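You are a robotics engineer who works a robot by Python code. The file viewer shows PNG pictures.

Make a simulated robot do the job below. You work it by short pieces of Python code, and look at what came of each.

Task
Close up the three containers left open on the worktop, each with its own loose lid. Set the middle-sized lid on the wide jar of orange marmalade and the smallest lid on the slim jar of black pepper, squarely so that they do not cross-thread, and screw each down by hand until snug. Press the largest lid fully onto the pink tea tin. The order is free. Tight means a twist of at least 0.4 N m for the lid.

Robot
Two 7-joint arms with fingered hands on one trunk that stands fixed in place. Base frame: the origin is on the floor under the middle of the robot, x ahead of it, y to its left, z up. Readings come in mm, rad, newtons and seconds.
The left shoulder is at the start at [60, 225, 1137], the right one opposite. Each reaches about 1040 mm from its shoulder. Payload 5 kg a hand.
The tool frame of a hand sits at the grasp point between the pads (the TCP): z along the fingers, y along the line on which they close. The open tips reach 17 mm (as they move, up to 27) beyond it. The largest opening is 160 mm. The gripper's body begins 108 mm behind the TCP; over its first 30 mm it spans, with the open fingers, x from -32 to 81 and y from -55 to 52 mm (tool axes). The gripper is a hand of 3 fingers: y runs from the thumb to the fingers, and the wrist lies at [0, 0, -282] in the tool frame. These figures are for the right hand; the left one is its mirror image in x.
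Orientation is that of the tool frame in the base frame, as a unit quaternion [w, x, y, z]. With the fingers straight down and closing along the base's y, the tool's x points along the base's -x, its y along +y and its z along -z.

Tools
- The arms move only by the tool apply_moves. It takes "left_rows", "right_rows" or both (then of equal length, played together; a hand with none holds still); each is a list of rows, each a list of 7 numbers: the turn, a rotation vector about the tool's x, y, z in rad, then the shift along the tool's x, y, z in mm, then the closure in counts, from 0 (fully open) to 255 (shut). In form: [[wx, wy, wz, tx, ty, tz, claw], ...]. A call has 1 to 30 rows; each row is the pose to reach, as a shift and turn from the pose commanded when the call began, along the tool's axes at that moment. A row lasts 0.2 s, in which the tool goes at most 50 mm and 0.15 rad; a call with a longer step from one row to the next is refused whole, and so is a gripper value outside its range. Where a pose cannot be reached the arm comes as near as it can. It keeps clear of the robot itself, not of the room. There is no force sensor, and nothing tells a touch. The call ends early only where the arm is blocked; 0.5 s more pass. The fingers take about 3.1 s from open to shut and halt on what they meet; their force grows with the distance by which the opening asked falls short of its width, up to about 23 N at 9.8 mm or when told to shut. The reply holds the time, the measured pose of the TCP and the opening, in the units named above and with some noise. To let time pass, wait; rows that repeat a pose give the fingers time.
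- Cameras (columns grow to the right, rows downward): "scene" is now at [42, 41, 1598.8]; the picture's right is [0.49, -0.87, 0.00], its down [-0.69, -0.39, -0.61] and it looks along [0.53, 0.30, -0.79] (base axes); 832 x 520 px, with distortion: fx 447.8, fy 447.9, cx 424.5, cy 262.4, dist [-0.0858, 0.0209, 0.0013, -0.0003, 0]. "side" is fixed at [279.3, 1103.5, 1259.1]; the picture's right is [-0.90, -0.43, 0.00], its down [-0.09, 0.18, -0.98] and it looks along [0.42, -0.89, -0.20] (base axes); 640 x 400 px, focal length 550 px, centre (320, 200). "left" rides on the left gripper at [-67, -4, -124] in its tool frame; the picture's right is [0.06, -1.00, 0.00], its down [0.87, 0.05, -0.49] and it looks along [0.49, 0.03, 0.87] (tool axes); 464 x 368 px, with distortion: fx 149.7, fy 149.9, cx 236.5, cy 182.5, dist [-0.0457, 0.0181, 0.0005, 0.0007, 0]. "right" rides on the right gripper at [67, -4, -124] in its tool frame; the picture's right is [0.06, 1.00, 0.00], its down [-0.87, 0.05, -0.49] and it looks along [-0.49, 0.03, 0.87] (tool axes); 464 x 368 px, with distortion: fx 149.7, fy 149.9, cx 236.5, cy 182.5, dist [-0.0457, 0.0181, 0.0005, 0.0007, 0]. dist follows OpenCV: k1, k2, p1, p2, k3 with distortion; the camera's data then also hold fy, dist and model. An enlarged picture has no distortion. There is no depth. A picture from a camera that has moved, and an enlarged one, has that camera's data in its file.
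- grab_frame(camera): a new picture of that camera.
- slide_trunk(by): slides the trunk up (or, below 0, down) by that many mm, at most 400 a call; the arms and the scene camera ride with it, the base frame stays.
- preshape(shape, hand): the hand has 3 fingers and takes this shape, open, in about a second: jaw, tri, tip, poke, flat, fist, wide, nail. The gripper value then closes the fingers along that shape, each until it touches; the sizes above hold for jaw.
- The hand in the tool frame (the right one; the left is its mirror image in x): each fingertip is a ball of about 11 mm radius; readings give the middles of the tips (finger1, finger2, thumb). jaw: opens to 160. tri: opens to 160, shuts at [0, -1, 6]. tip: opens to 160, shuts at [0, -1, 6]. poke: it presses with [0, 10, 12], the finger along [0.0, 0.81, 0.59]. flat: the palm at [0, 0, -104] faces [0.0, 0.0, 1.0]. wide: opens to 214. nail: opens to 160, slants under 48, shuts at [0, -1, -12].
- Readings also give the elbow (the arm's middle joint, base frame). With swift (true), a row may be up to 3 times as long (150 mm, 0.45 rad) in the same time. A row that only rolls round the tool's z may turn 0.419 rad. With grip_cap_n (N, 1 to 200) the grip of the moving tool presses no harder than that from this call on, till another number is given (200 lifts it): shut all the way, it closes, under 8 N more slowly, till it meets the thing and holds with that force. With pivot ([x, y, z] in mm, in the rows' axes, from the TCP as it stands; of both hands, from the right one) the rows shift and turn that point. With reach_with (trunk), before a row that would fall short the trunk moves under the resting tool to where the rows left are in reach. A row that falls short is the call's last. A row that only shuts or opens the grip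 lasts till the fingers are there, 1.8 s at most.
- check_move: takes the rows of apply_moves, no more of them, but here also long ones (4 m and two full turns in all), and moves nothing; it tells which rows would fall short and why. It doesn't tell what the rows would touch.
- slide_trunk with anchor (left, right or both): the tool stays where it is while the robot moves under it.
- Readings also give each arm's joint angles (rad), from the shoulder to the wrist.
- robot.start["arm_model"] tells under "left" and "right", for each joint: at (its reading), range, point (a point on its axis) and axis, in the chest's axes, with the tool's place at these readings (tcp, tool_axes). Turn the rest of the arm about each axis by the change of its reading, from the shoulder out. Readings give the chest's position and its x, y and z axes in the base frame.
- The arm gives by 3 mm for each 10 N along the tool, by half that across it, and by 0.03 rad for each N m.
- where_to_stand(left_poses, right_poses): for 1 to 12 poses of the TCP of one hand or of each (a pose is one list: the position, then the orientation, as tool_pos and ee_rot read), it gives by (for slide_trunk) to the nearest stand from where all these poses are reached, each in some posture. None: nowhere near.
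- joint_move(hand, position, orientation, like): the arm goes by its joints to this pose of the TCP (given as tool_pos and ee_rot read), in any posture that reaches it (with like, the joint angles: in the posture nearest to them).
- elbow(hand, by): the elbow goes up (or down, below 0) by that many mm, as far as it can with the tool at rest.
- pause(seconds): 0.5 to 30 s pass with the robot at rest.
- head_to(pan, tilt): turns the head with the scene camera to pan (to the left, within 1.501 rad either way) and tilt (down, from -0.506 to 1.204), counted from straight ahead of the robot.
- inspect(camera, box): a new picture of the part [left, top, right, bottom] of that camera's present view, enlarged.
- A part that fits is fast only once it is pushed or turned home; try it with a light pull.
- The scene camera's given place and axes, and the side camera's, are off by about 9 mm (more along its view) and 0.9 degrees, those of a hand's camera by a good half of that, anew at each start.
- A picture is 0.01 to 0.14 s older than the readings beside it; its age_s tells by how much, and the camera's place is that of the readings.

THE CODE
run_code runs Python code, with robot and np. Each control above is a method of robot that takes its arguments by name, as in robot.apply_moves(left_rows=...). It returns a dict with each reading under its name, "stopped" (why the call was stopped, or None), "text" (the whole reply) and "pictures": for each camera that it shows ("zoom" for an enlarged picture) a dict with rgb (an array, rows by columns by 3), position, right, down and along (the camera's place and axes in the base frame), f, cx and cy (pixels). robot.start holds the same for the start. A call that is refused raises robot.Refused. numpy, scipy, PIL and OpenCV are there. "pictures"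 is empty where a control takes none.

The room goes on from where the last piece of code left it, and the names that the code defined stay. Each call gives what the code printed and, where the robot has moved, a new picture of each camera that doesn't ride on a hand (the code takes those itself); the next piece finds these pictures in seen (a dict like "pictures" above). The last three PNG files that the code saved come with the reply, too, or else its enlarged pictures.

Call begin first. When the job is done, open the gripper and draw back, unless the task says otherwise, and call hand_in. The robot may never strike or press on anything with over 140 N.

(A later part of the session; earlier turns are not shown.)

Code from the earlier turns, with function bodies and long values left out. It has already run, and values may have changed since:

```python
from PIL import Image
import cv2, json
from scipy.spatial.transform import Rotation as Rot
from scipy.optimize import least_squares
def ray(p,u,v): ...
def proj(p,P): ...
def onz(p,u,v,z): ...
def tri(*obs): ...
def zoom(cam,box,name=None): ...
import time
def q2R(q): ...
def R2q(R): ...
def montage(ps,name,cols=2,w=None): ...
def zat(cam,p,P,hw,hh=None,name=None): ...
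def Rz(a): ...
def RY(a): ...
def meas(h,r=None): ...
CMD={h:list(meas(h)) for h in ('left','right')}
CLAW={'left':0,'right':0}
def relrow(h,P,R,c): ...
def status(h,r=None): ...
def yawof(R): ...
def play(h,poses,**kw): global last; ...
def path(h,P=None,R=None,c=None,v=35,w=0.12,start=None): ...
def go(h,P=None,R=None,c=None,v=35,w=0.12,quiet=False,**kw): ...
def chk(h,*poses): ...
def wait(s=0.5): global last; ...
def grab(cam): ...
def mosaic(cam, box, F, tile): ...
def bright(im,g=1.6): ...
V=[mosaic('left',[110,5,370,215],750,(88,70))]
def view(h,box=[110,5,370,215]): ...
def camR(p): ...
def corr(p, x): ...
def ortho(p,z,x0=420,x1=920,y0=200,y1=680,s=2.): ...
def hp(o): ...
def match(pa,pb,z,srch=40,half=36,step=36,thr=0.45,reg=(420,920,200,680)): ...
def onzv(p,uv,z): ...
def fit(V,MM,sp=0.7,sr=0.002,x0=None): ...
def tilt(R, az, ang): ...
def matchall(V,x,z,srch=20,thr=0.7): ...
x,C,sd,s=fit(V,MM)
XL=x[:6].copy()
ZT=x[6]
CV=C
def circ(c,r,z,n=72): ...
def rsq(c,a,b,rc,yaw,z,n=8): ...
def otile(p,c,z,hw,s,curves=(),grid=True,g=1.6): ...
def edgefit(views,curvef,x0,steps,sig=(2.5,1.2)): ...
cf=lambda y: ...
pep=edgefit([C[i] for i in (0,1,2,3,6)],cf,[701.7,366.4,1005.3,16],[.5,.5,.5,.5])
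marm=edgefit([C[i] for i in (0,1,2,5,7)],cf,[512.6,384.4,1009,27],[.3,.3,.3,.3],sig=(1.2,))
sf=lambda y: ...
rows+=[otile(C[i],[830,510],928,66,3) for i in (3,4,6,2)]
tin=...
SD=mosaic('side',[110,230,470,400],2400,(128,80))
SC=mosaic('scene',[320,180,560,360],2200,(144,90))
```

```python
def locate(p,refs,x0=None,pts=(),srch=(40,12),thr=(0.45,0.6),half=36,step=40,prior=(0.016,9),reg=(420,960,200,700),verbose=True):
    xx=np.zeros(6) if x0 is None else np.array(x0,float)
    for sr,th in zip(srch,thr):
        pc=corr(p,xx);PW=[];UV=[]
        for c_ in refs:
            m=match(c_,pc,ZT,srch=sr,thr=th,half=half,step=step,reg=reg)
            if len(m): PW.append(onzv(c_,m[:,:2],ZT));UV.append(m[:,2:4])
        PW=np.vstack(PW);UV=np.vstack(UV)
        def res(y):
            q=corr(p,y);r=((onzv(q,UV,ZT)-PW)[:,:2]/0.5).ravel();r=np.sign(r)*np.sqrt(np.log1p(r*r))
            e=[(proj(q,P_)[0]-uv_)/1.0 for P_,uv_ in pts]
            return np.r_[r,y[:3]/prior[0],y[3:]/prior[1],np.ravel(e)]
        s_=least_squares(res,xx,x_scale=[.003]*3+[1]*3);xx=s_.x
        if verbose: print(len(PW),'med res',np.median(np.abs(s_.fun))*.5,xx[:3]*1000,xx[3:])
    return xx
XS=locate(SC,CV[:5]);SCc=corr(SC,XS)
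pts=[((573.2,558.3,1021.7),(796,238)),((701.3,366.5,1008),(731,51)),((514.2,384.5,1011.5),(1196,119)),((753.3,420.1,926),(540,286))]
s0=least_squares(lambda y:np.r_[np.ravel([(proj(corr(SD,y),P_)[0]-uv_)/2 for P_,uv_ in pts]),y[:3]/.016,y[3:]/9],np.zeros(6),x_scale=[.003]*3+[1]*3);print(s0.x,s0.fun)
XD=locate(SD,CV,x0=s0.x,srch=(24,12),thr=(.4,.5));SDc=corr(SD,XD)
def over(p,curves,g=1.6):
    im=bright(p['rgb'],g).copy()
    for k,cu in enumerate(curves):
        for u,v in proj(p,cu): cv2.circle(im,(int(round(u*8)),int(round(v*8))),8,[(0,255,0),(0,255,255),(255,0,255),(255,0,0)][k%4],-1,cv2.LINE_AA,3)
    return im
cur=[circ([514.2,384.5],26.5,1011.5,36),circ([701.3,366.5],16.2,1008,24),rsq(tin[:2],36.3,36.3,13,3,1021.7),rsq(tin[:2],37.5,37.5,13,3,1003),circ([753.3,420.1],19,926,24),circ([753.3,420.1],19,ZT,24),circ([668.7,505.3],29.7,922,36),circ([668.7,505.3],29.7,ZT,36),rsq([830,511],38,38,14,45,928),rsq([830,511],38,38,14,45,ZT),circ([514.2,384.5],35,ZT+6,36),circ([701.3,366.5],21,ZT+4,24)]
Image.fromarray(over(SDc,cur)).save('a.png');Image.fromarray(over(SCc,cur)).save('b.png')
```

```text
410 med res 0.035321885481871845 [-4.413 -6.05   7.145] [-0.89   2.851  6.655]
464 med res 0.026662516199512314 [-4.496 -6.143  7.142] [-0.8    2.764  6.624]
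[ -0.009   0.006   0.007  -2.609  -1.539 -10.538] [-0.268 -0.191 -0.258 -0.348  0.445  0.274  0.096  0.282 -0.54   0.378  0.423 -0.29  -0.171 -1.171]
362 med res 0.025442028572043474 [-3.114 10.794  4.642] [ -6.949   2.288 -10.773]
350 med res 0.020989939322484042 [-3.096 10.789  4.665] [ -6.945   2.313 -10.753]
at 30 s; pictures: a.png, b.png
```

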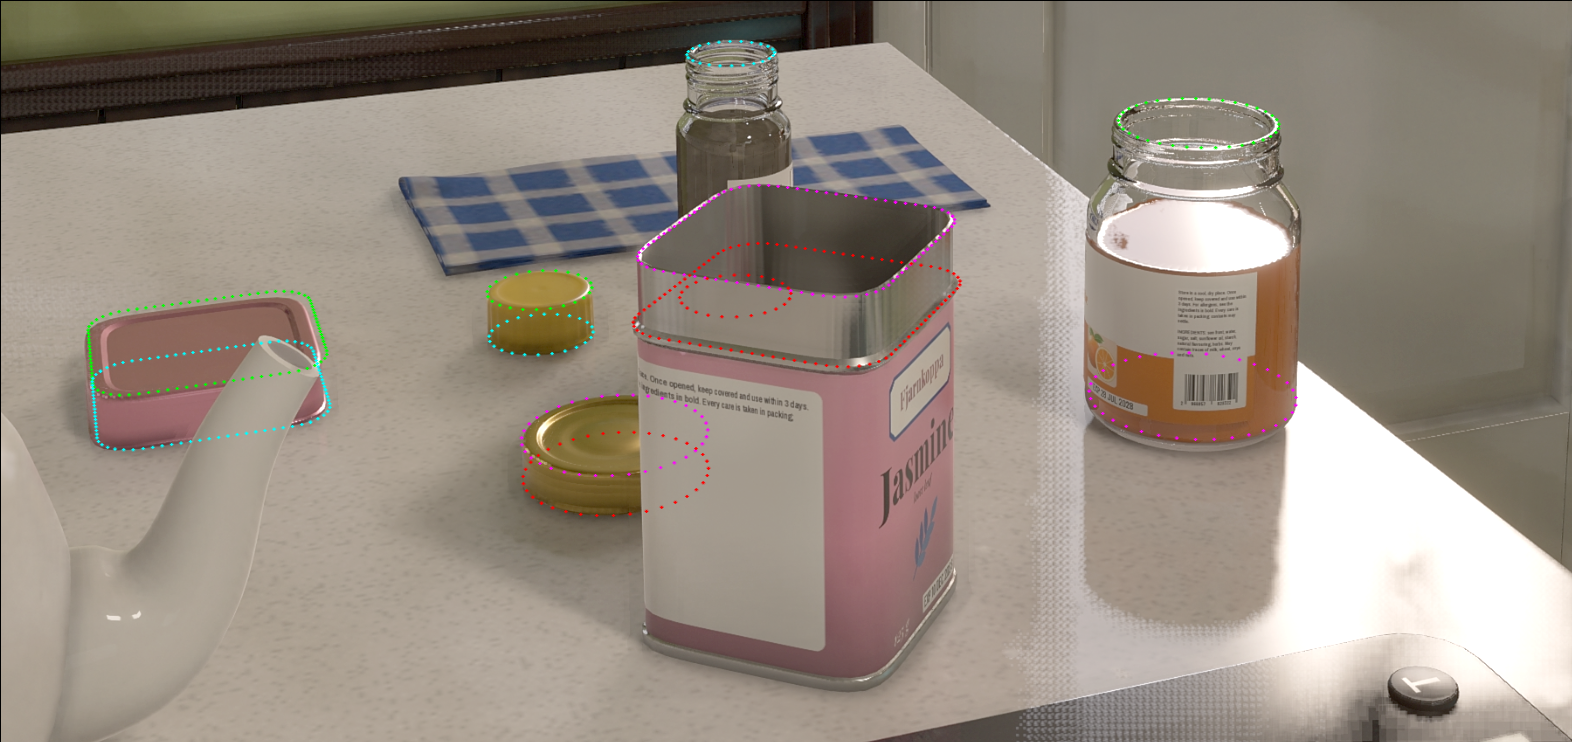

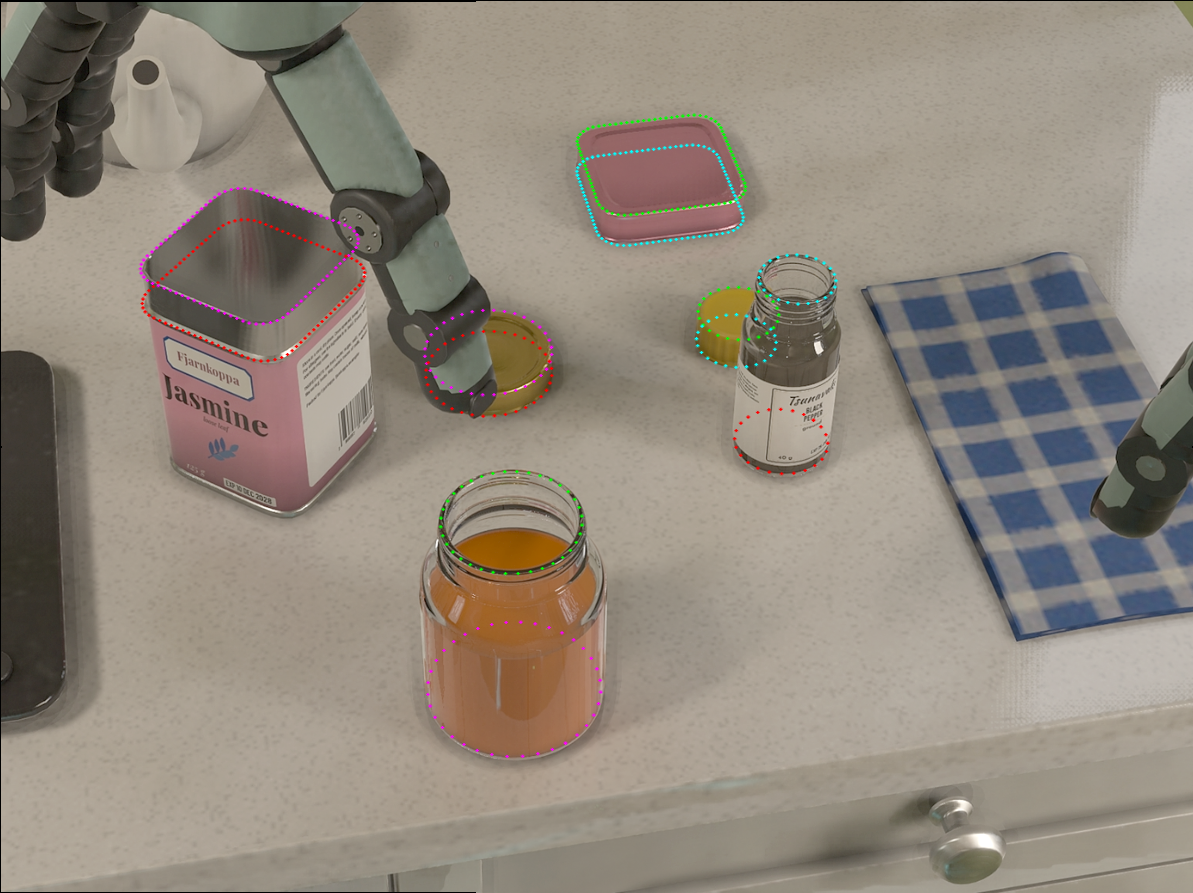

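```python
def claw(h,c,n=2,**kw):
    play(h,[(CMD[h][0],CMD[h][1],c)]*n,**kw)
go('left',[470,470,1130],RY(-65))
ims=[]
for shp in ('jaw','tri'):
    last=robot.preshape(shape=shp,hand='left');CLAW['left']=0
    print(shp)
    for c in (0,80,120,160,200,230):
        claw('left',c);print(c,last['left_opening'],last['left_fingertips'],last['time'])
        if c in (120,160,200):
            ims.append(bright(zoom('side',[300,70,500,240])['rgb']))
montage(ims,'a.png',cols=3)
```

```text
left t 32.3 pos [ 470.4  469.1 1130.1] err [ 0.4 -0.9  0.1] rot err mrad [ 0.  -0.  -1.6] yaw -65.1 open 160.0 stop None
jaw
0 160.0 [[-14.5, 91.0, 6.4], [14.9, 90.8, 6.5], [0.4, -92.8, 5.2]] 33.7
80 109.9 [[-14.9, 63.9, 6.8], [15.5, 64.5, 6.7], [0.8, -65.9, 4.6]] 35.8
120 84.3 [[-14.1, 52.0, 6.1], [15.0, 52.0, 6.7], [-0.6, -54.2, 5.5]] 37.5
160 58.9 [[-15.1, 39.6, 5.1], [15.3, 39.9, 6.3], [-0.4, -41.3, 4.9]] 38.9
200 34.1 [[-15.1, 28.5, 6.5], [15.1, 28.7, 6.0], [-0.4, -29.6, 5.4]] 40.3
230 16.1 [[-14.7, 17.8, 5.5], [14.7, 17.5, 5.4], [0.4, -19.0, 3.5]] 41.6
tri
0 159.4 [[-15.0, 89.9, 6.1], [14.5, 90.2, 6.7], [0.2, -92.4, 5.1]] 43.1
80 105.0 [[-14.9, 63.8, 6.9], [14.5, 64.7, 6.6], [0.0, -66.8, 5.5]] 45.3
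120 84.2 [[-15.0, 52.0, 7.3], [14.2, 51.8, 6.6], [0.5, -53.6, 4.2]] 46.9
160 59.4 [[-15.1, 40.2, 6.4], [15.2, 40.0, 5.6], [0.2, -41.7, 5.0]] 48.4
200 34.9 [[-14.4, 27.3, 6.0], [15.0, 27.0, 5.6], [-0.3, -28.1, 4.4]] 50.0
230 15.4 [[-15.5, 17.7, 6.0], [15.3, 18.0, 5.6], [-0.5, -18.1, 3.8]] 51.3
at 51 s; pictures: scene, side, a.png
```

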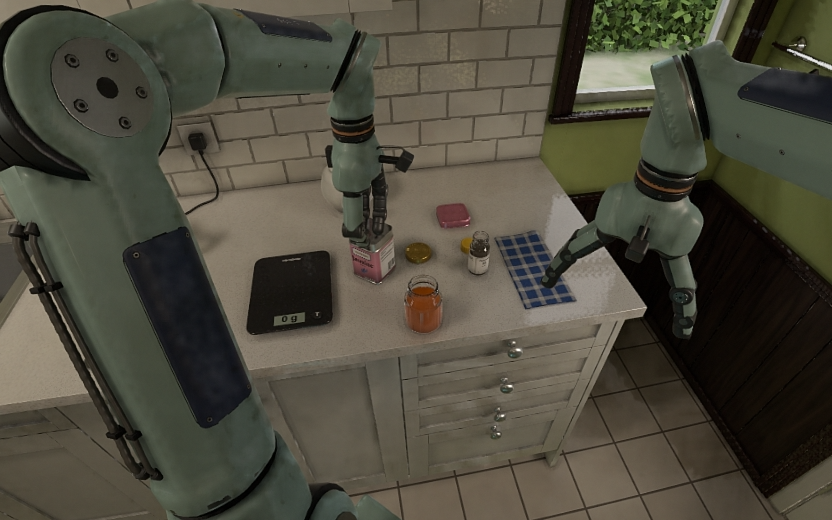

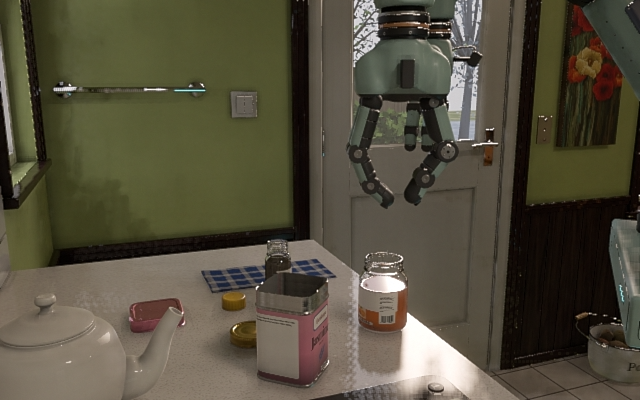

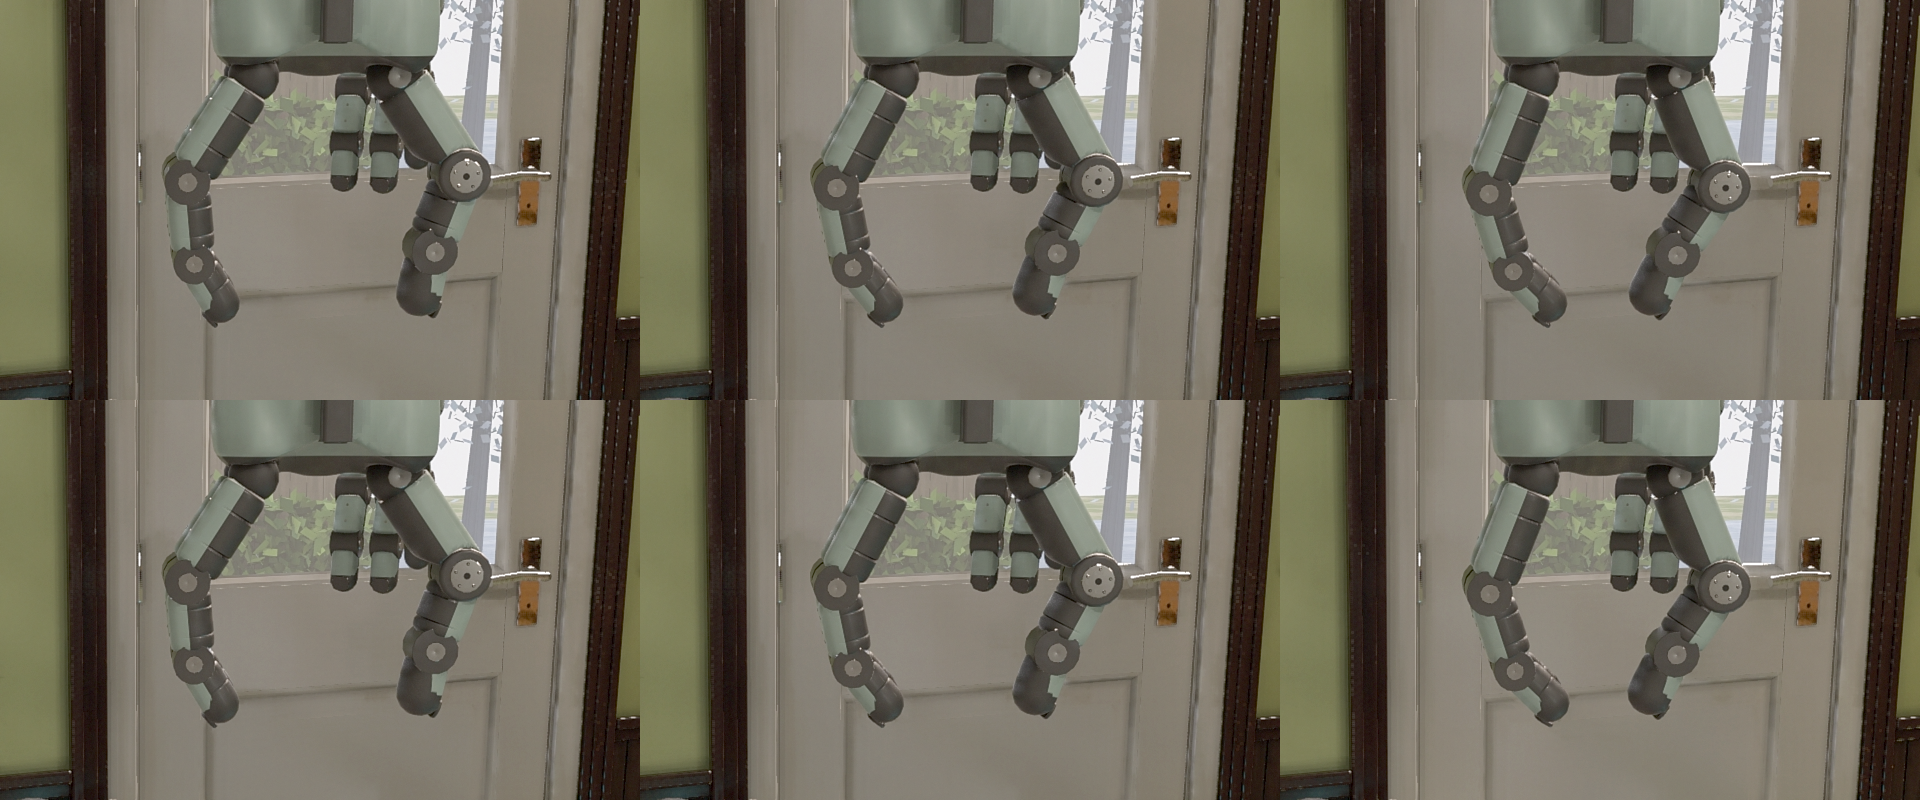

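```python
last=robot.preshape(shape='jaw',hand='left');CLAW['left']=0
# nominal camera mounts in the tool frame
def avgmount(views):
    return Rot.from_matrix(np.array([v['tool'][1].T@camR(v) for v in views])).mean().as_matrix(),np.mean([v['tool'][1].T@(v['position']-v['tool'][0]) for v in views],axis=0)
RM,PM=avgmount(V);print(RM,PM)
GOLD=np.array([668.7,505.3]);YEL=np.array([753.3,420.1]);PEP=np.array([701.3,366.5]);MARM=np.array([514.2,384.5]);PINK=np.array([830.5,511.3])
chk('left',([*GOLD,1080],RY(-30)),([*GOLD,926],RY(-30)),([*YEL,1050],RY(46)),([*YEL,926],RY(46)),([*PEP,1040],RY(46)))
for th in (12,15,18,21): print(th);chk('left',([*PINK,930],tilt(RY(-135),45,th)))
go('left',[600,470,1090],RY(-30),c=115)
go('left',[*GOLD,1060],RY(-30),c=115)
go('left',[*GOLD,970],RY(-30),c=115,v=20)
wait(0.5);status('left');print(last['left_fingertips'],last['left_joint angles'])
def tips(h,r=None):
    r=r or last;P,R=meas(h,r);return P+np.array(r[h+'_fingertips'])@R.T
def ball(p,c,r=11,n=20):
    d=c-p['position'];d/=np.linalg.norm(d);a=np.cross(d,[0,0,1]);a/=np.linalg.norm(a);b=np.cross(d,a)
    t_=np.linspace(0,2*np.pi,n,endpoint=False);return c+r*(np.outer(np.cos(t_),a)+np.outer(np.sin(t_),b))
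XC={'side':XD,'scene':XS,'left':XL,'right':np.zeros(6)}
def look(cam,P,hw):
    p0=corr(grab(cam),XC[cam]);u,v=proj(p0,P)[0];H,W=p0['rgb'].shape[:2]
    w=hw*p0['f']/((np.array(P)-p0['position'])@p0['along']);h=w*H/W
    return corr(zoom(cam,[max(0,u-w),max(0,v-h),min(W,u+w),min(H,v+h)]),XC[cam])
ims=[]
for cam in ('side','scene'):
    p=look(cam,[*GOLD,955],100);ims.append(over(p,[ball(p,c) for c in tips('left')]))
p=look('left',[*GOLD,940],100);ims.append(over(p,[ball(p,c) for c in tips('left')]+[circ(GOLD,29.7,922,36)]))
montage(ims,'a.png')
```

```text
[[ 0.062  0.869  0.491]
 [-0.998  0.054  0.03 ]
 [-0.    -0.492  0.871]] [ -66.85    -3.873 -123.688]
every row is in reach
left fingertips at the last pose, as now bent (base frame): [[648.0, 438.0, 1033.0], [629.0, 415.0, 1032.0], [766.0, 303.0, 1034.0]]
12
left hand would fall short: row 1 (row 1: the arm is stretched; short by 16.0 mm and 0.052 rad; no clear posture reaches the last pose from here; it does with the tool turned by [0.0, -0.262, -0.035] rad about the base axes; with reach_with the robot looks for a place from which the rows are in reach)
left fingertips at the last pose, as now bent (base frame): [[883.0, 439.0, 920.0], [903.0, 461.0, 925.0], [768.0, 575.0, 924.0]]
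15
every row is in reach
left fingertips at the last pose, as now bent (base frame): [[884.0, 440.0, 919.0], [903.0, 462.0, 926.0], [768.0, 575.0, 924.0]]
18
every row is in reach
left fingertips at the last pose, as now bent (base frame): [[884.0, 440.0, 919.0], [903.0, 462.0, 927.0], [768.0, 576.0, 924.0]]
21
every row is in reach
left fingertips at the last pose, as now bent (base frame): [[884.0, 440.0, 918.0], [903.0, 462.0, 928.0], [768.0, 576.0, 924.0]]
left t 54.0 pos [ 599.3  469.8 1089.6] err [-0.7 -0.2 -0.4] rot err mrad [4.4 0.9 1.6] yaw -29.9 open 88.5 stop None
left t 55.1 pos [ 668.   502.7 1060.2] err [-0.7 -2.6  0.2] rot err mrad [ 3.   3.3 -0.3] yaw -30.0 open 87.8 stop None
left t 56.7 pos [667.7 503.  969. ] err [-1.  -2.3 -1. ] rot err mrad [ 4.4  0.9 -0.3] yaw -30.0 open 87.8 stop None
left t 57.2 pos [667.7 503.  969.1] err [-1.  -2.3 -0.9] rot err mrad [ 4.4  0.9 -0.3] yaw -30.0 open 87.8 stop None
[[-14.5, 53.5, 5.6], [14.6, 54.1, 6.7], [-0.2, -56.1, 5.0]] [0.468, 0.744, 0.227, 1.143, -0.935, 1.424, 0.51]
at 57 s; pictures: scene, side, a.png
```

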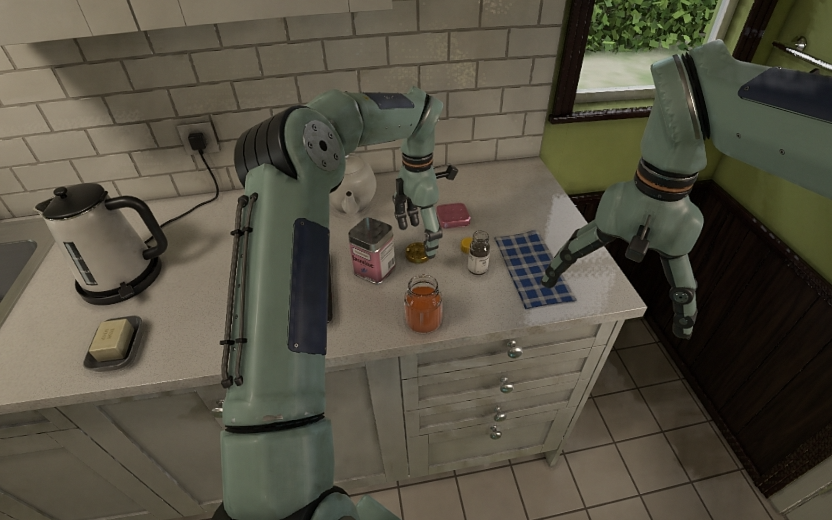

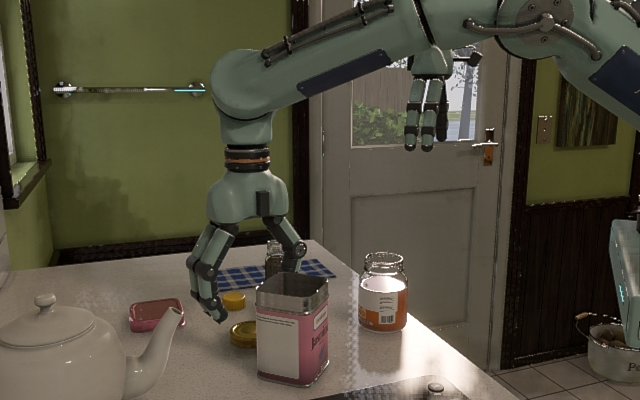

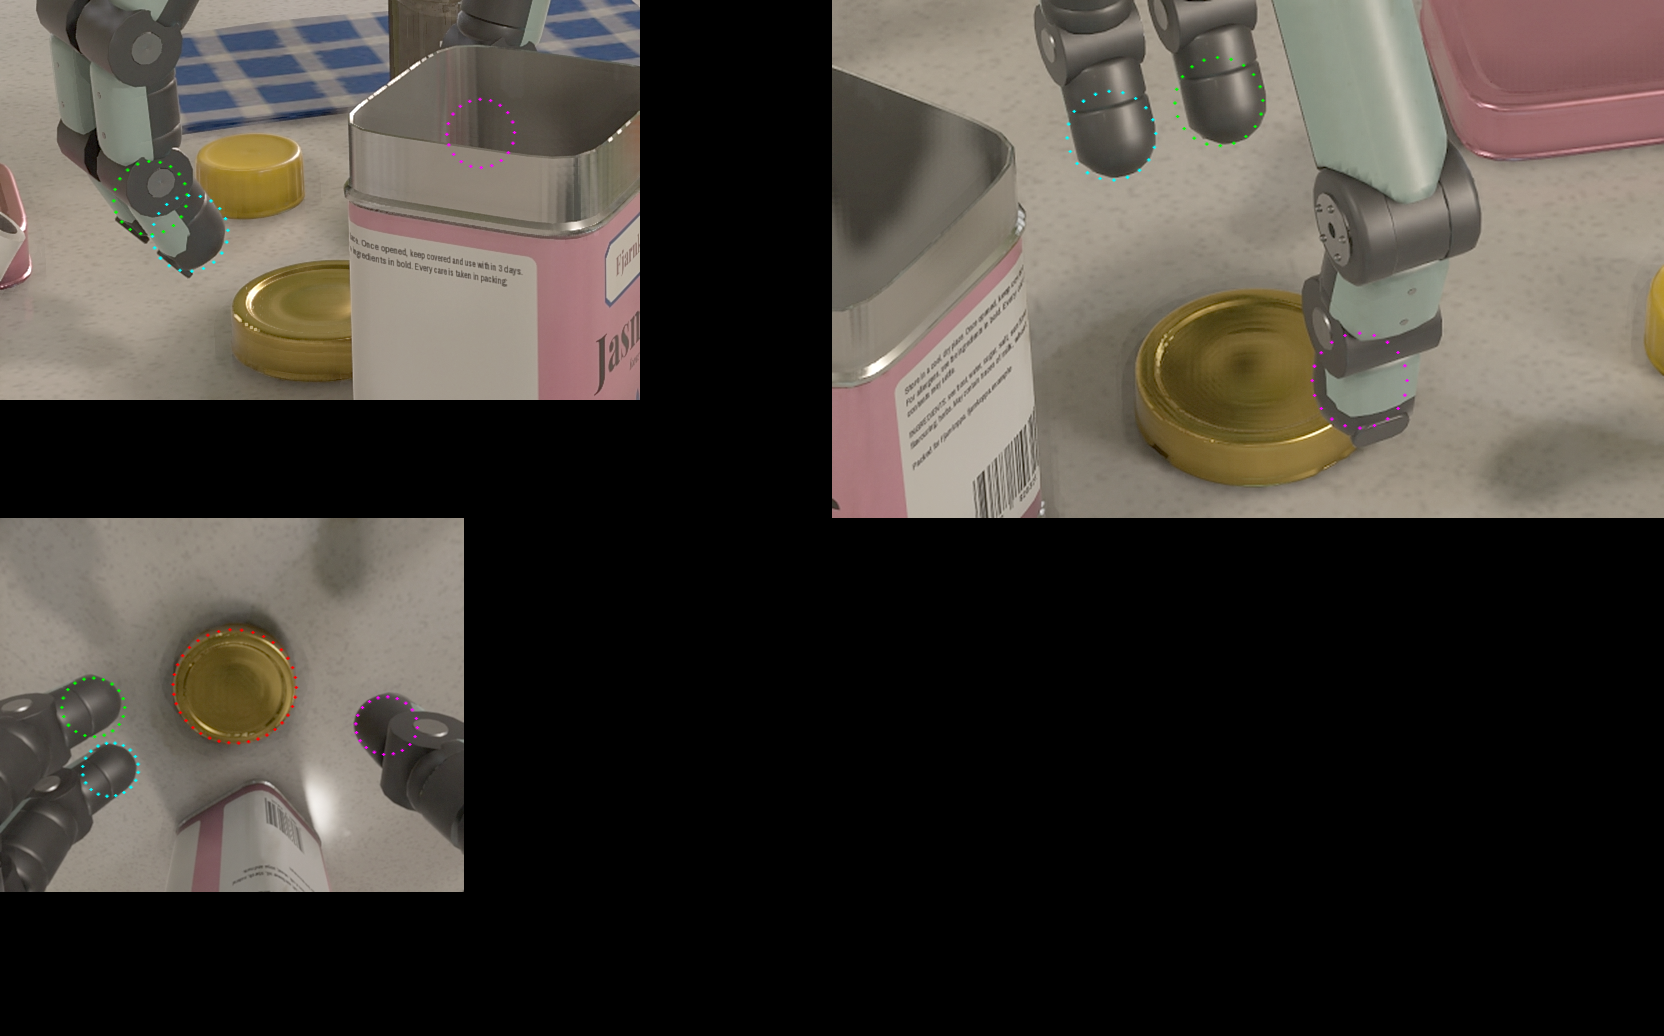

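```python
MOUNT={'left':(RM@Rot.from_rotvec(XL[:3]).as_matrix(),PM+RM@XL[3:])}
REG=(380,980,160,720)
# merged reference map of the worktop speckle
HS=[hp(ortho(c_,ZT,*REG)) for c_ in CV+[SCc]]
stack=np.array([np.where(b_,np.nan,h_) for h_,b_ in HS])
import warnings;warnings.filterwarnings('ignore')
REF=np.nanmedian(stack,axis=0);REFBAD=np.isnan(REF);REF[REFBAD]=0;REF=REF.astype(np.float32)
def locate2(p,x0,srch=(16,6),thr=0.6,half=20,step=20,verbose=False,prior=(0.01,5)):
    xx=np.array(x0,float);x00=xx.copy()
    for sr in srch:
        pc=corr(p,xx);b,bb=hp(ortho(pc,ZT,*REG));m=half+sr;PW=[];UV=[]
        for y in range(m,b.shape[0]-m,step):
            for x_ in range(m,b.shape[1]-m,step):
                if bb[y,x_] or bb[y-half:y+half+1,x_-half:x_+half+1].mean()>0.03 or REFBAD[y-half:y+half+1,x_-half:x_+half+1].mean()>0.2: continue
                c=cv2.matchTemplate(REF[y-m:y+m+1,x_-m:x_+m+1],b[y-half:y+half+1,x_-half:x_+half+1],cv2.TM_CCOEFF_NORMED)
                j,i=np.unravel_index(np.argmax(c),c.shape)
                if c[j,i]<thr or min(i,j)<1 or max(i,j)>=2*sr: continue
                di=0.5*(c[j,i-1]-c[j,i+1])/(c[j,i-1]-2*c[j,i]+c[j,i+1]);dj=0.5*(c[j-1,i]-c[j+1,i])/(c[j-1,i]-2*c[j,i]+c[j+1,i])
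                A=np.array([REG[0]+x_/2,REG[2]+y/2,ZT]);UV.append(proj(pc,A)[0]);PW.append(A+[(i+di-sr)/2,(j+dj-sr)/2,0])
        PW=np.array(PW);UV=np.array(UV)
        if len(PW)<6: print('few matches',len(PW));return xx
        def res(y):
            r=((onzv(corr(p,y),UV,ZT)-PW)[:,:2]/0.2).ravel();r=np.sign(r)*np.sqrt(np.log1p(r*r))
            return np.r_[r,(y-x00)[:3]/prior[0],(y-x00)[3:]/prior[1]]
        s_=least_squares(res,xx,x_scale=[.003]*3+[1]*3);xx=s_.x
    if verbose: print('n',len(PW),'res %.2f'%(np.median(np.abs(s_.fun))*.2),(xx-x00)[:3]*1000,(xx-x00)[3:])
    return xx
def toolof(pc,h='left'):
    Rm,Pm=MOUNT[h];R=camR(pc)@Rm.T;return pc['position']-R@Pm,R
def true(h='left',box=(130,20,340,190),show=True):
    p=zoom(h,box);xx=locate2(p,XC[h],verbose=False);pc=corr(p,xx);P,R=toolof(pc,h)
    Pn,Rn=toolof(corr(p,XC[h]),h)
    if show: print('true',P,'-cmd',P-CMD[h][0],'rot mrad',np.round(1000*Rot.from_matrix(R@CMD[h][1].T).as_rotvec(),1),'| camreading-cmd',Pn-CMD[h][0])
    return P,R,pc
t0=time.time();P,R,pc=true();print(time.time()-t0)
go('left',[*GOLD,934],v=10);P,R,pc=true()
for zz_ in (931,929,928,927):
    go('left',[*GOLD,zz_]);P,R,pc=true();print(last['left_fingertips'])
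```

```text
true [668.58  501.971 969.916] -cmd [-0.12  -3.329 -0.084] rot mrad [ 3.9 -0.9 -0.4] | camreading-cmd [-0.544 -2.873  0.41 ]
6.493179082870483
left t 58.4 pos [668.9 503.7 933.3] err [ 0.2 -1.6 -0.7] rot err mrad [ 4.4  0.9 -0.3] yaw -30.0 open 87.8 stop None
true [668.79  503.705 933.839] -cmd [ 0.09  -1.595 -0.161] rot mrad [ 4.2 -0.5 -0.3] | camreading-cmd [-0.813 -0.322  0.896]
left t 59.0 pos [669.5 504.5 931.9] err [ 0.8 -0.8  0.9] rot err mrad [ 4.4  0.9 -0.3] yaw -30.0 open 87.8 stop None
true [669.764 503.092 931.505] -cmd [ 1.064 -2.208  0.505] rot mrad [ 3.6  0.2 -0.7] | camreading-cmd [ 0.111 -1.645  0.099]
[[-14.5, 53.5, 5.6], [14.6, 54.1, 6.7], [-0.2, -56.1, 5.0]]
left t 59.4 pos [670.2 504.6 930. ] err [ 1.5 -0.7  1. ] rot err mrad [ 4.4  0.9 -0.3] yaw -30.0 open 87.8 stop None
true [669.879 503.223 929.328] -cmd [ 1.179 -2.077  0.328] rot mrad [ 3.6 -1.4 -0.5] | camreading-cmd [ 0.793 -1.019  1.085]
[[-14.5, 53.5, 5.6], [14.6, 54.1, 6.7], [-0.2, -56.1, 5.0]]
left t 59.9 pos [670.1 504.5 928.3] err [ 1.4 -0.8  0.3] rot err mrad [ 4.4  0.9 -0.3] yaw -30.0 open 87.8 stop None
true [669.811 503.327 928.286] -cmd [ 1.111 -1.973  0.286] rot mrad [ 3.9 -1.6 -0.7] | camreading-cmd [ 0.389 -0.926  0.479]
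[[-14.5, 53.5, 5.6], [14.6, 54.1, 6.7], [-0.2, -56.1, 5.0]]
left t 60.6 pos [669.9 504.2 927.8] err [ 1.2 -1.1  0.8] rot err mrad [ 8.6 -6.5 -0.3] yaw -30.0 open 88.1 stop None
true [669.62  503.021 927.918] -cmd [ 0.92  -2.279  0.918] rot mrad [ 9.6 -4.2 -1.3] | camreading-cmd [ 1.01  -2.138  1.811]
[[-14.5, 53.5, 5.6], [14.6, 54.1, 6.7], [-0.2, -56.1, 5.0]]
at 61 s; pictures: scene, side, 243_zoom.png, 245_zoom.png, 247_zoom.png
```

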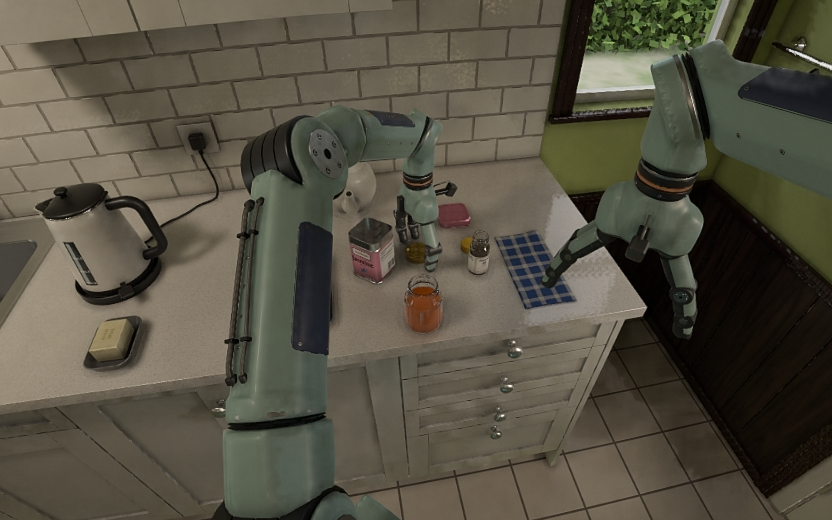

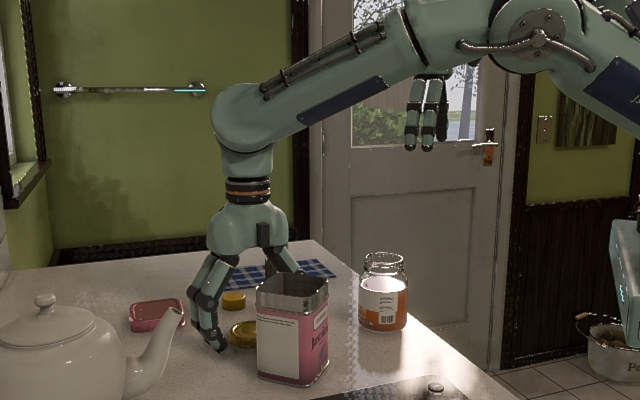

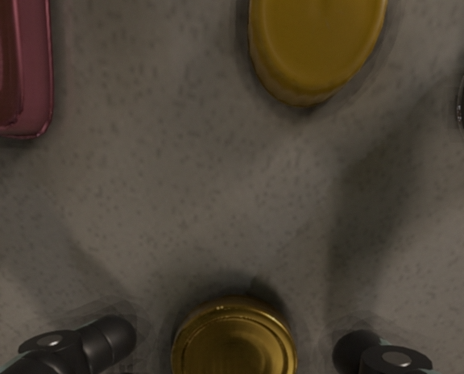

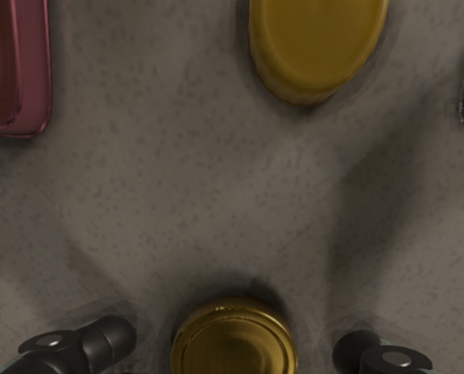

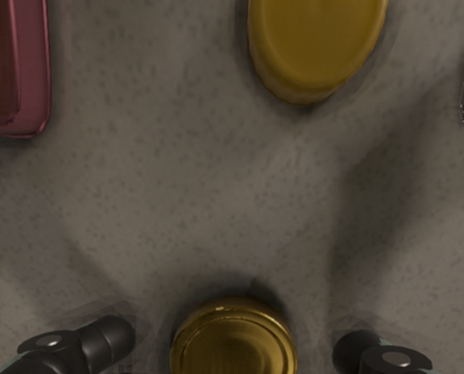

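```python
go('left',[*GOLD,930]);go('left',[GOLD[0]-1.3,GOLD[1]+1,930],c=140);go('left',[GOLD[0]-1.3,GOLD[1]+1,927.8])
P,R,pc=true()
claw('left',255,n=3,grip_cap_n=8);status('left');print(last['left_fingertips'])
wait(0.5);P,R,pc=true();status('left');print(last['left_fingertips'])
ims=[]
for cam in ('side','scene','left'):
    p=look(cam,[*GOLD,925],65);ims.append(over(p,[]))
montage(ims,'a.png')
```

```text
left t 61.3 pos [668.6 504.6 929.1] err [-0.1 -0.7 -0.9] rot err mrad [ 6.3  0.4 -0.3] yaw -30.0 open 88.4 stop None
left t 62.0 pos [666.7 504.6 929.3] err [-0.7 -1.7 -0.7] rot err mrad [ 4.4  0.9 -0.3] yaw -30.0 open 76.2 stop None
left t 62.8 pos [667.6 504.5 928.6] err [ 0.2 -1.8  0.8] rot err mrad [ 5.8 -1.6 -2.2] yaw -30.1 open 70.9 stop None
true [668.078 504.437 928.193] -cmd [ 0.678 -1.863  0.393] rot mrad [ 5.6 -2.6 -0.5] | camreading-cmd [-0.338 -1.034 -0.311]
left t 63.9 pos [667.6 504.7 929. ] err [ 0.2 -1.6  1.2] rot err mrad [ 1.9 -0.5 -0.3] yaw -30.0 open 53.7 stop None
[[-14.4, 36.2, 6.1], [15.5, 35.7, 5.9], [-0.7, -41.6, 5.2]]
true [667.902 504.384 928.096] -cmd [ 0.502 -1.916  0.296] rot mrad [ 4.6 -1.6 -0.6] | camreading-cmd [-0.529 -1.074 -0.312]
left t 64.4 pos [667.4 504.5 928.5] err [-0.  -1.8  0.7] rot err mrad [ 3.9 -1.  -0.3] yaw -30.0 open 54.1 stop None
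[[-15.5, 37.3, 6.4], [14.9, 37.0, 6.1], [0.4, -39.2, 5.2]]
at 64 s; pictures: scene, side, a.png
```

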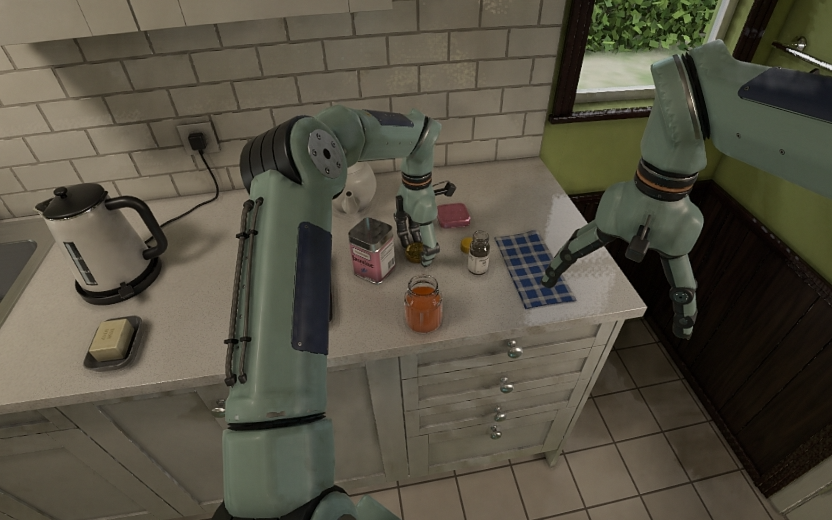

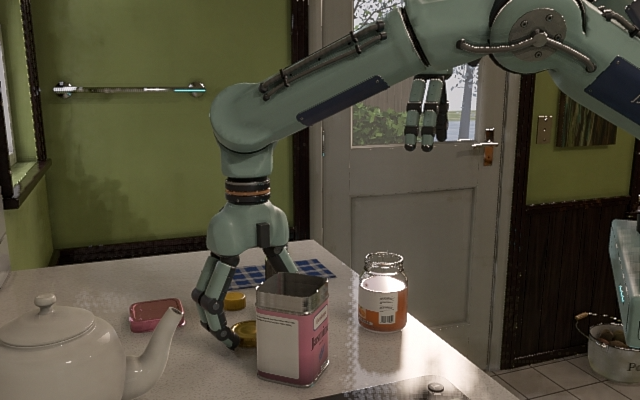

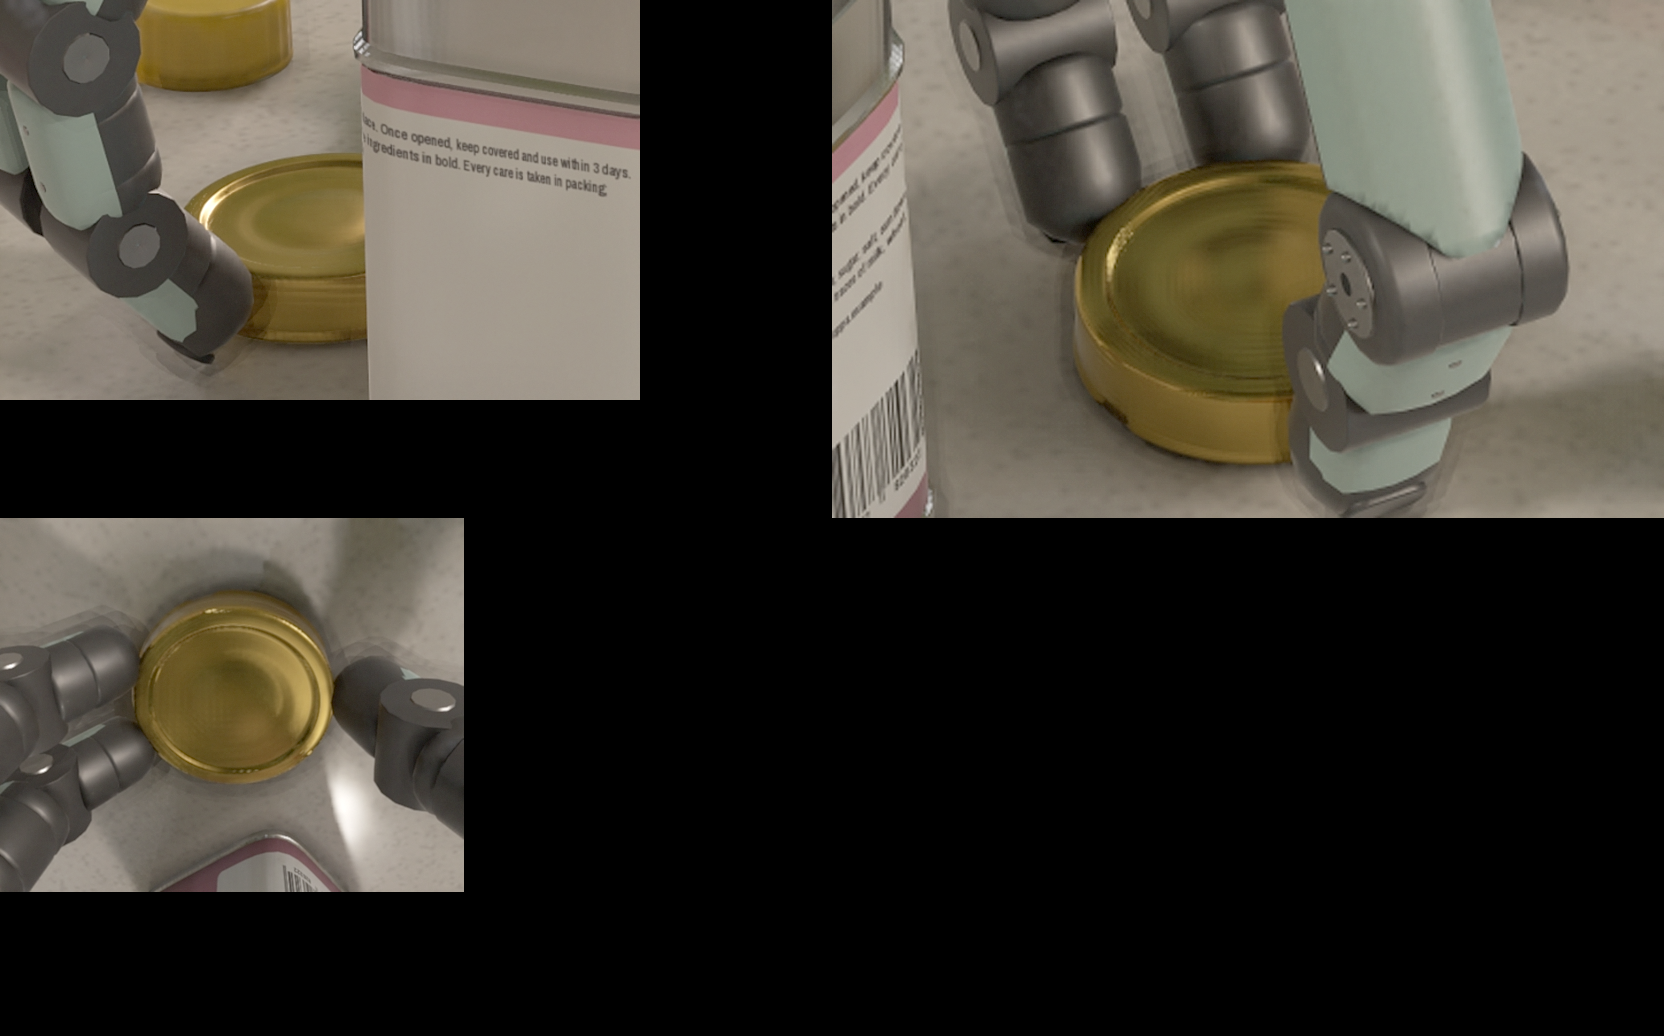

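```python
BOXL=[196,140,280,206]
G0=zoom('left',BOXL)
P0=CMD['left'][0].copy()
go('left',P0+[0,0,6],v=2);wait(1);G1=zoom('left',BOXL);print(last['left_fingertips'])
go('left',P0+[0,0,20],v=5);wait(1);G2=zoom('left',BOXL);print(last['left_fingertips'],last['left_opening'])
ps=look('side',[*GOLD,940],65)
montage([bright(g['rgb']) for g in (G0,G1,G2,ps)],'a.png')
```

```text
left t 65.3 pos [666.  505.7 933.8] err [-1.4 -0.6  0. ] rot err mrad [ 3.9 -1.  -0.3] yaw -30.0 open 53.8 stop None
[[-15.5, 37.3, 6.4], [14.9, 37.0, 6.1], [0.4, -39.2, 5.2]]
left t 67.2 pos [667.8 505.5 946.3] err [ 0.4 -0.8 -1.5] rot err mrad [ 1.9 -0.5 -0.3] yaw -30.0 open 53.8 stop None
[[-15.5, 37.3, 6.4], [14.9, 37.0, 6.1], [0.4, -39.2, 5.2]] 53.8
at 68 s; pictures: scene, side, a.png
```

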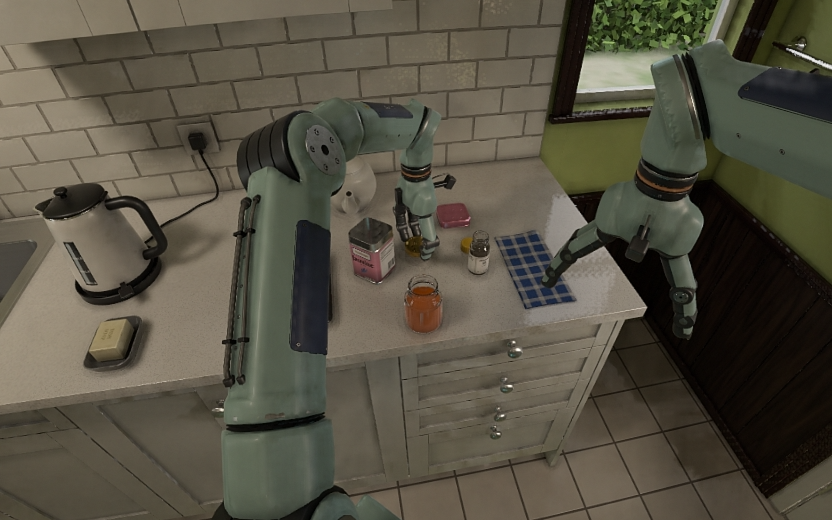

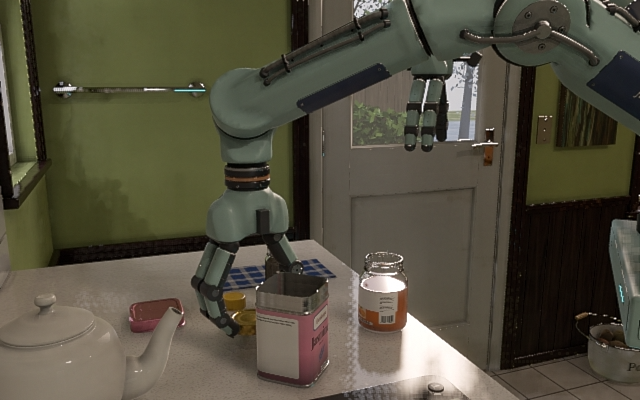

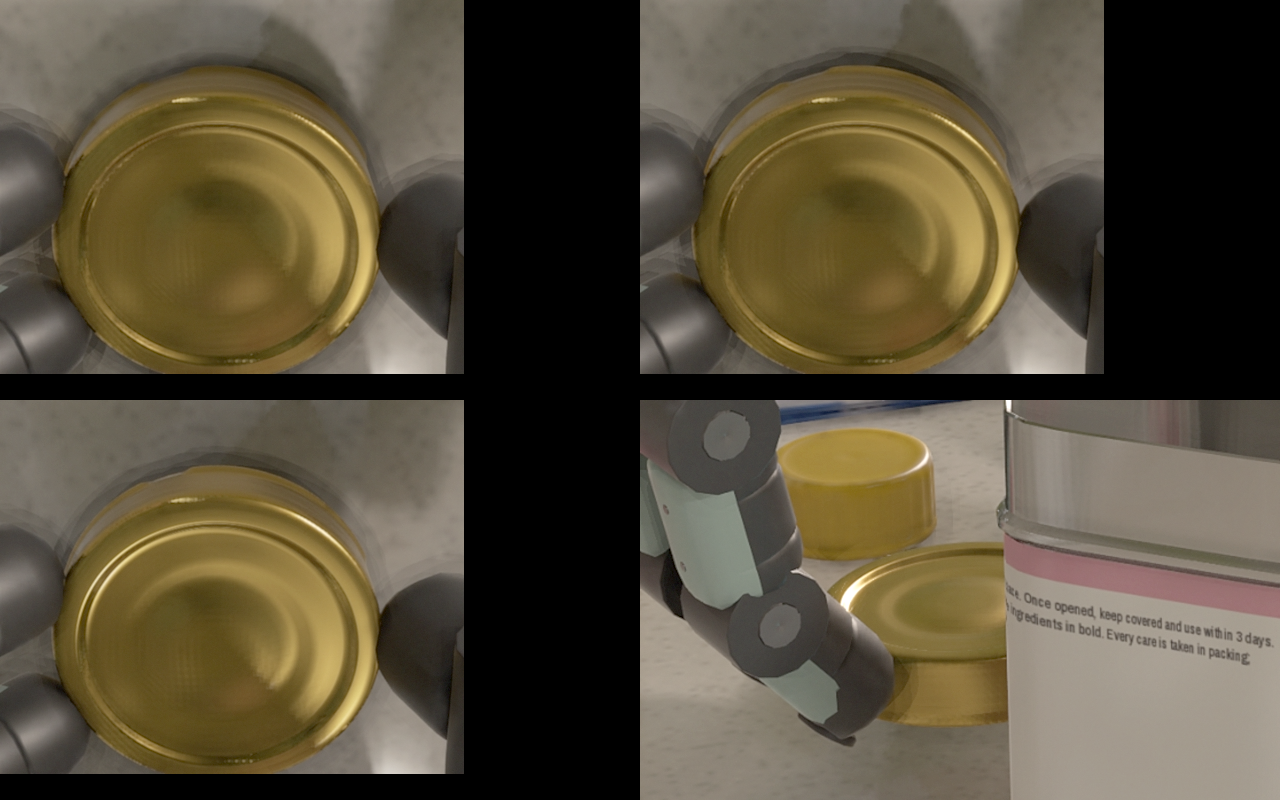

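```python
def RH(az,pit):
    a,p_=np.radians(az),np.radians(pit)
    z_=np.array([np.cos(a)*np.cos(p_),np.sin(a)*np.cos(p_),-np.sin(p_)]);x_=np.array([np.cos(a)*np.sin(p_),np.sin(a)*np.sin(p_),np.cos(p_)])
    return np.c_[x_,np.cross(z_,x_),z_]
for az in (55,70,85):
    R=RH(az,8)
    ps=[list(np.r_[MARM,952]-R[:,2]*d)+R2q(R) for d in (5.5,130)]+[list(np.r_[PEP,947]-R[:,2]*d)+R2q(R) for d in (5.5,130)]
    print(az,robot.where_to_stand(right_poses=[[float(v) for v in p_] for p_ in ps])['text'])
    chk('right',(np.r_[MARM,1000]-R[:,2]*180,R),(np.r_[MARM,952]-R[:,2]*5.5,R),(np.r_[PEP,947]-R[:,2]*5.5,R))
```

```text
55 by: 0.0
every row is in reach
right fingertips at the last pose, as now bent (base frame): [[777.0, 318.0, 961.0], [775.0, 315.0, 932.0], [626.0, 419.0, 947.0]]
70 by: -100.0
every row is in reach
right fingertips at the last pose, as now bent (base frame): [[787.0, 340.0, 961.0], [786.0, 336.0, 932.0], [615.0, 398.0, 947.0]]
85 by: -100.0
every row is in reach
right fingertips at the last pose, as now bent (base frame): [[791.0, 363.0, 961.0], [791.0, 359.0, 932.0], [610.0, 375.0, 947.0]]
at 68 s; pictures: scene, side
```

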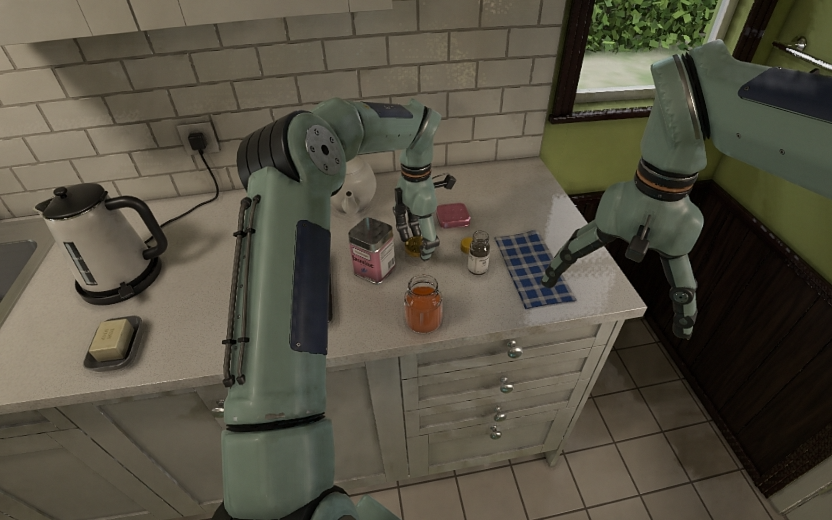

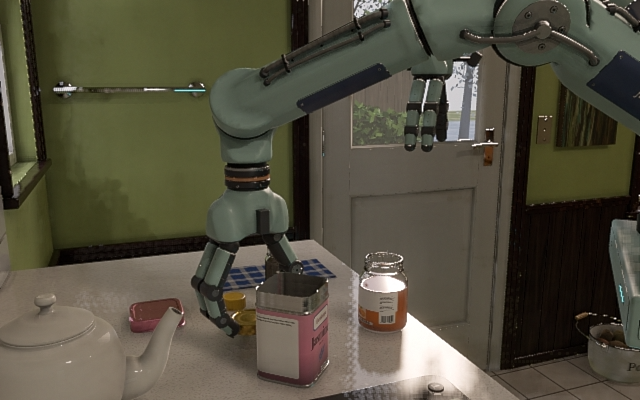

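```python
RM_R=RH(70,8)
go('right',np.r_[MARM,1010]-RM_R[:,2]*180,RM_R,c=80,v=20,w=0.1)
wait(0.5);status('right');print(last['right_joint angles'],last['right_elbow'],last['chest position']);status('left')
VR=[view('right',[90,20,380,250])]
Image.fromarray(bright(VR[0]['rgb'])).save('a.png')
```

```text
right t 73.9 pos [ 454.8  217.7 1034. ] err [ 1.564  0.699 -1.051] rot err mrad [ 3.2  4.2 -0.9] yaw -112.1 open 105.7 stop None
right t 74.4 pos [ 454.5  217.8 1033.9] err [ 1.264  0.799 -1.151] rot err mrad [2.1 3.5 0.4] yaw -111.6 open 105.7 stop None
[0.654, 1.822, 1.311, 2.384, 0.616, -0.852, -0.518] [390.8, -376.6, 960.1] [-0.3, 0.1, 1135.4]
left t 74.4 pos [667.8 505.7 946.4] err [ 0.4 -0.6 -1.4] rot err mrad [ 1.9 -0.5 -0.3] yaw -30.0 open 53.8 stop None
at 75 s; pictures: scene, side, a.png
```

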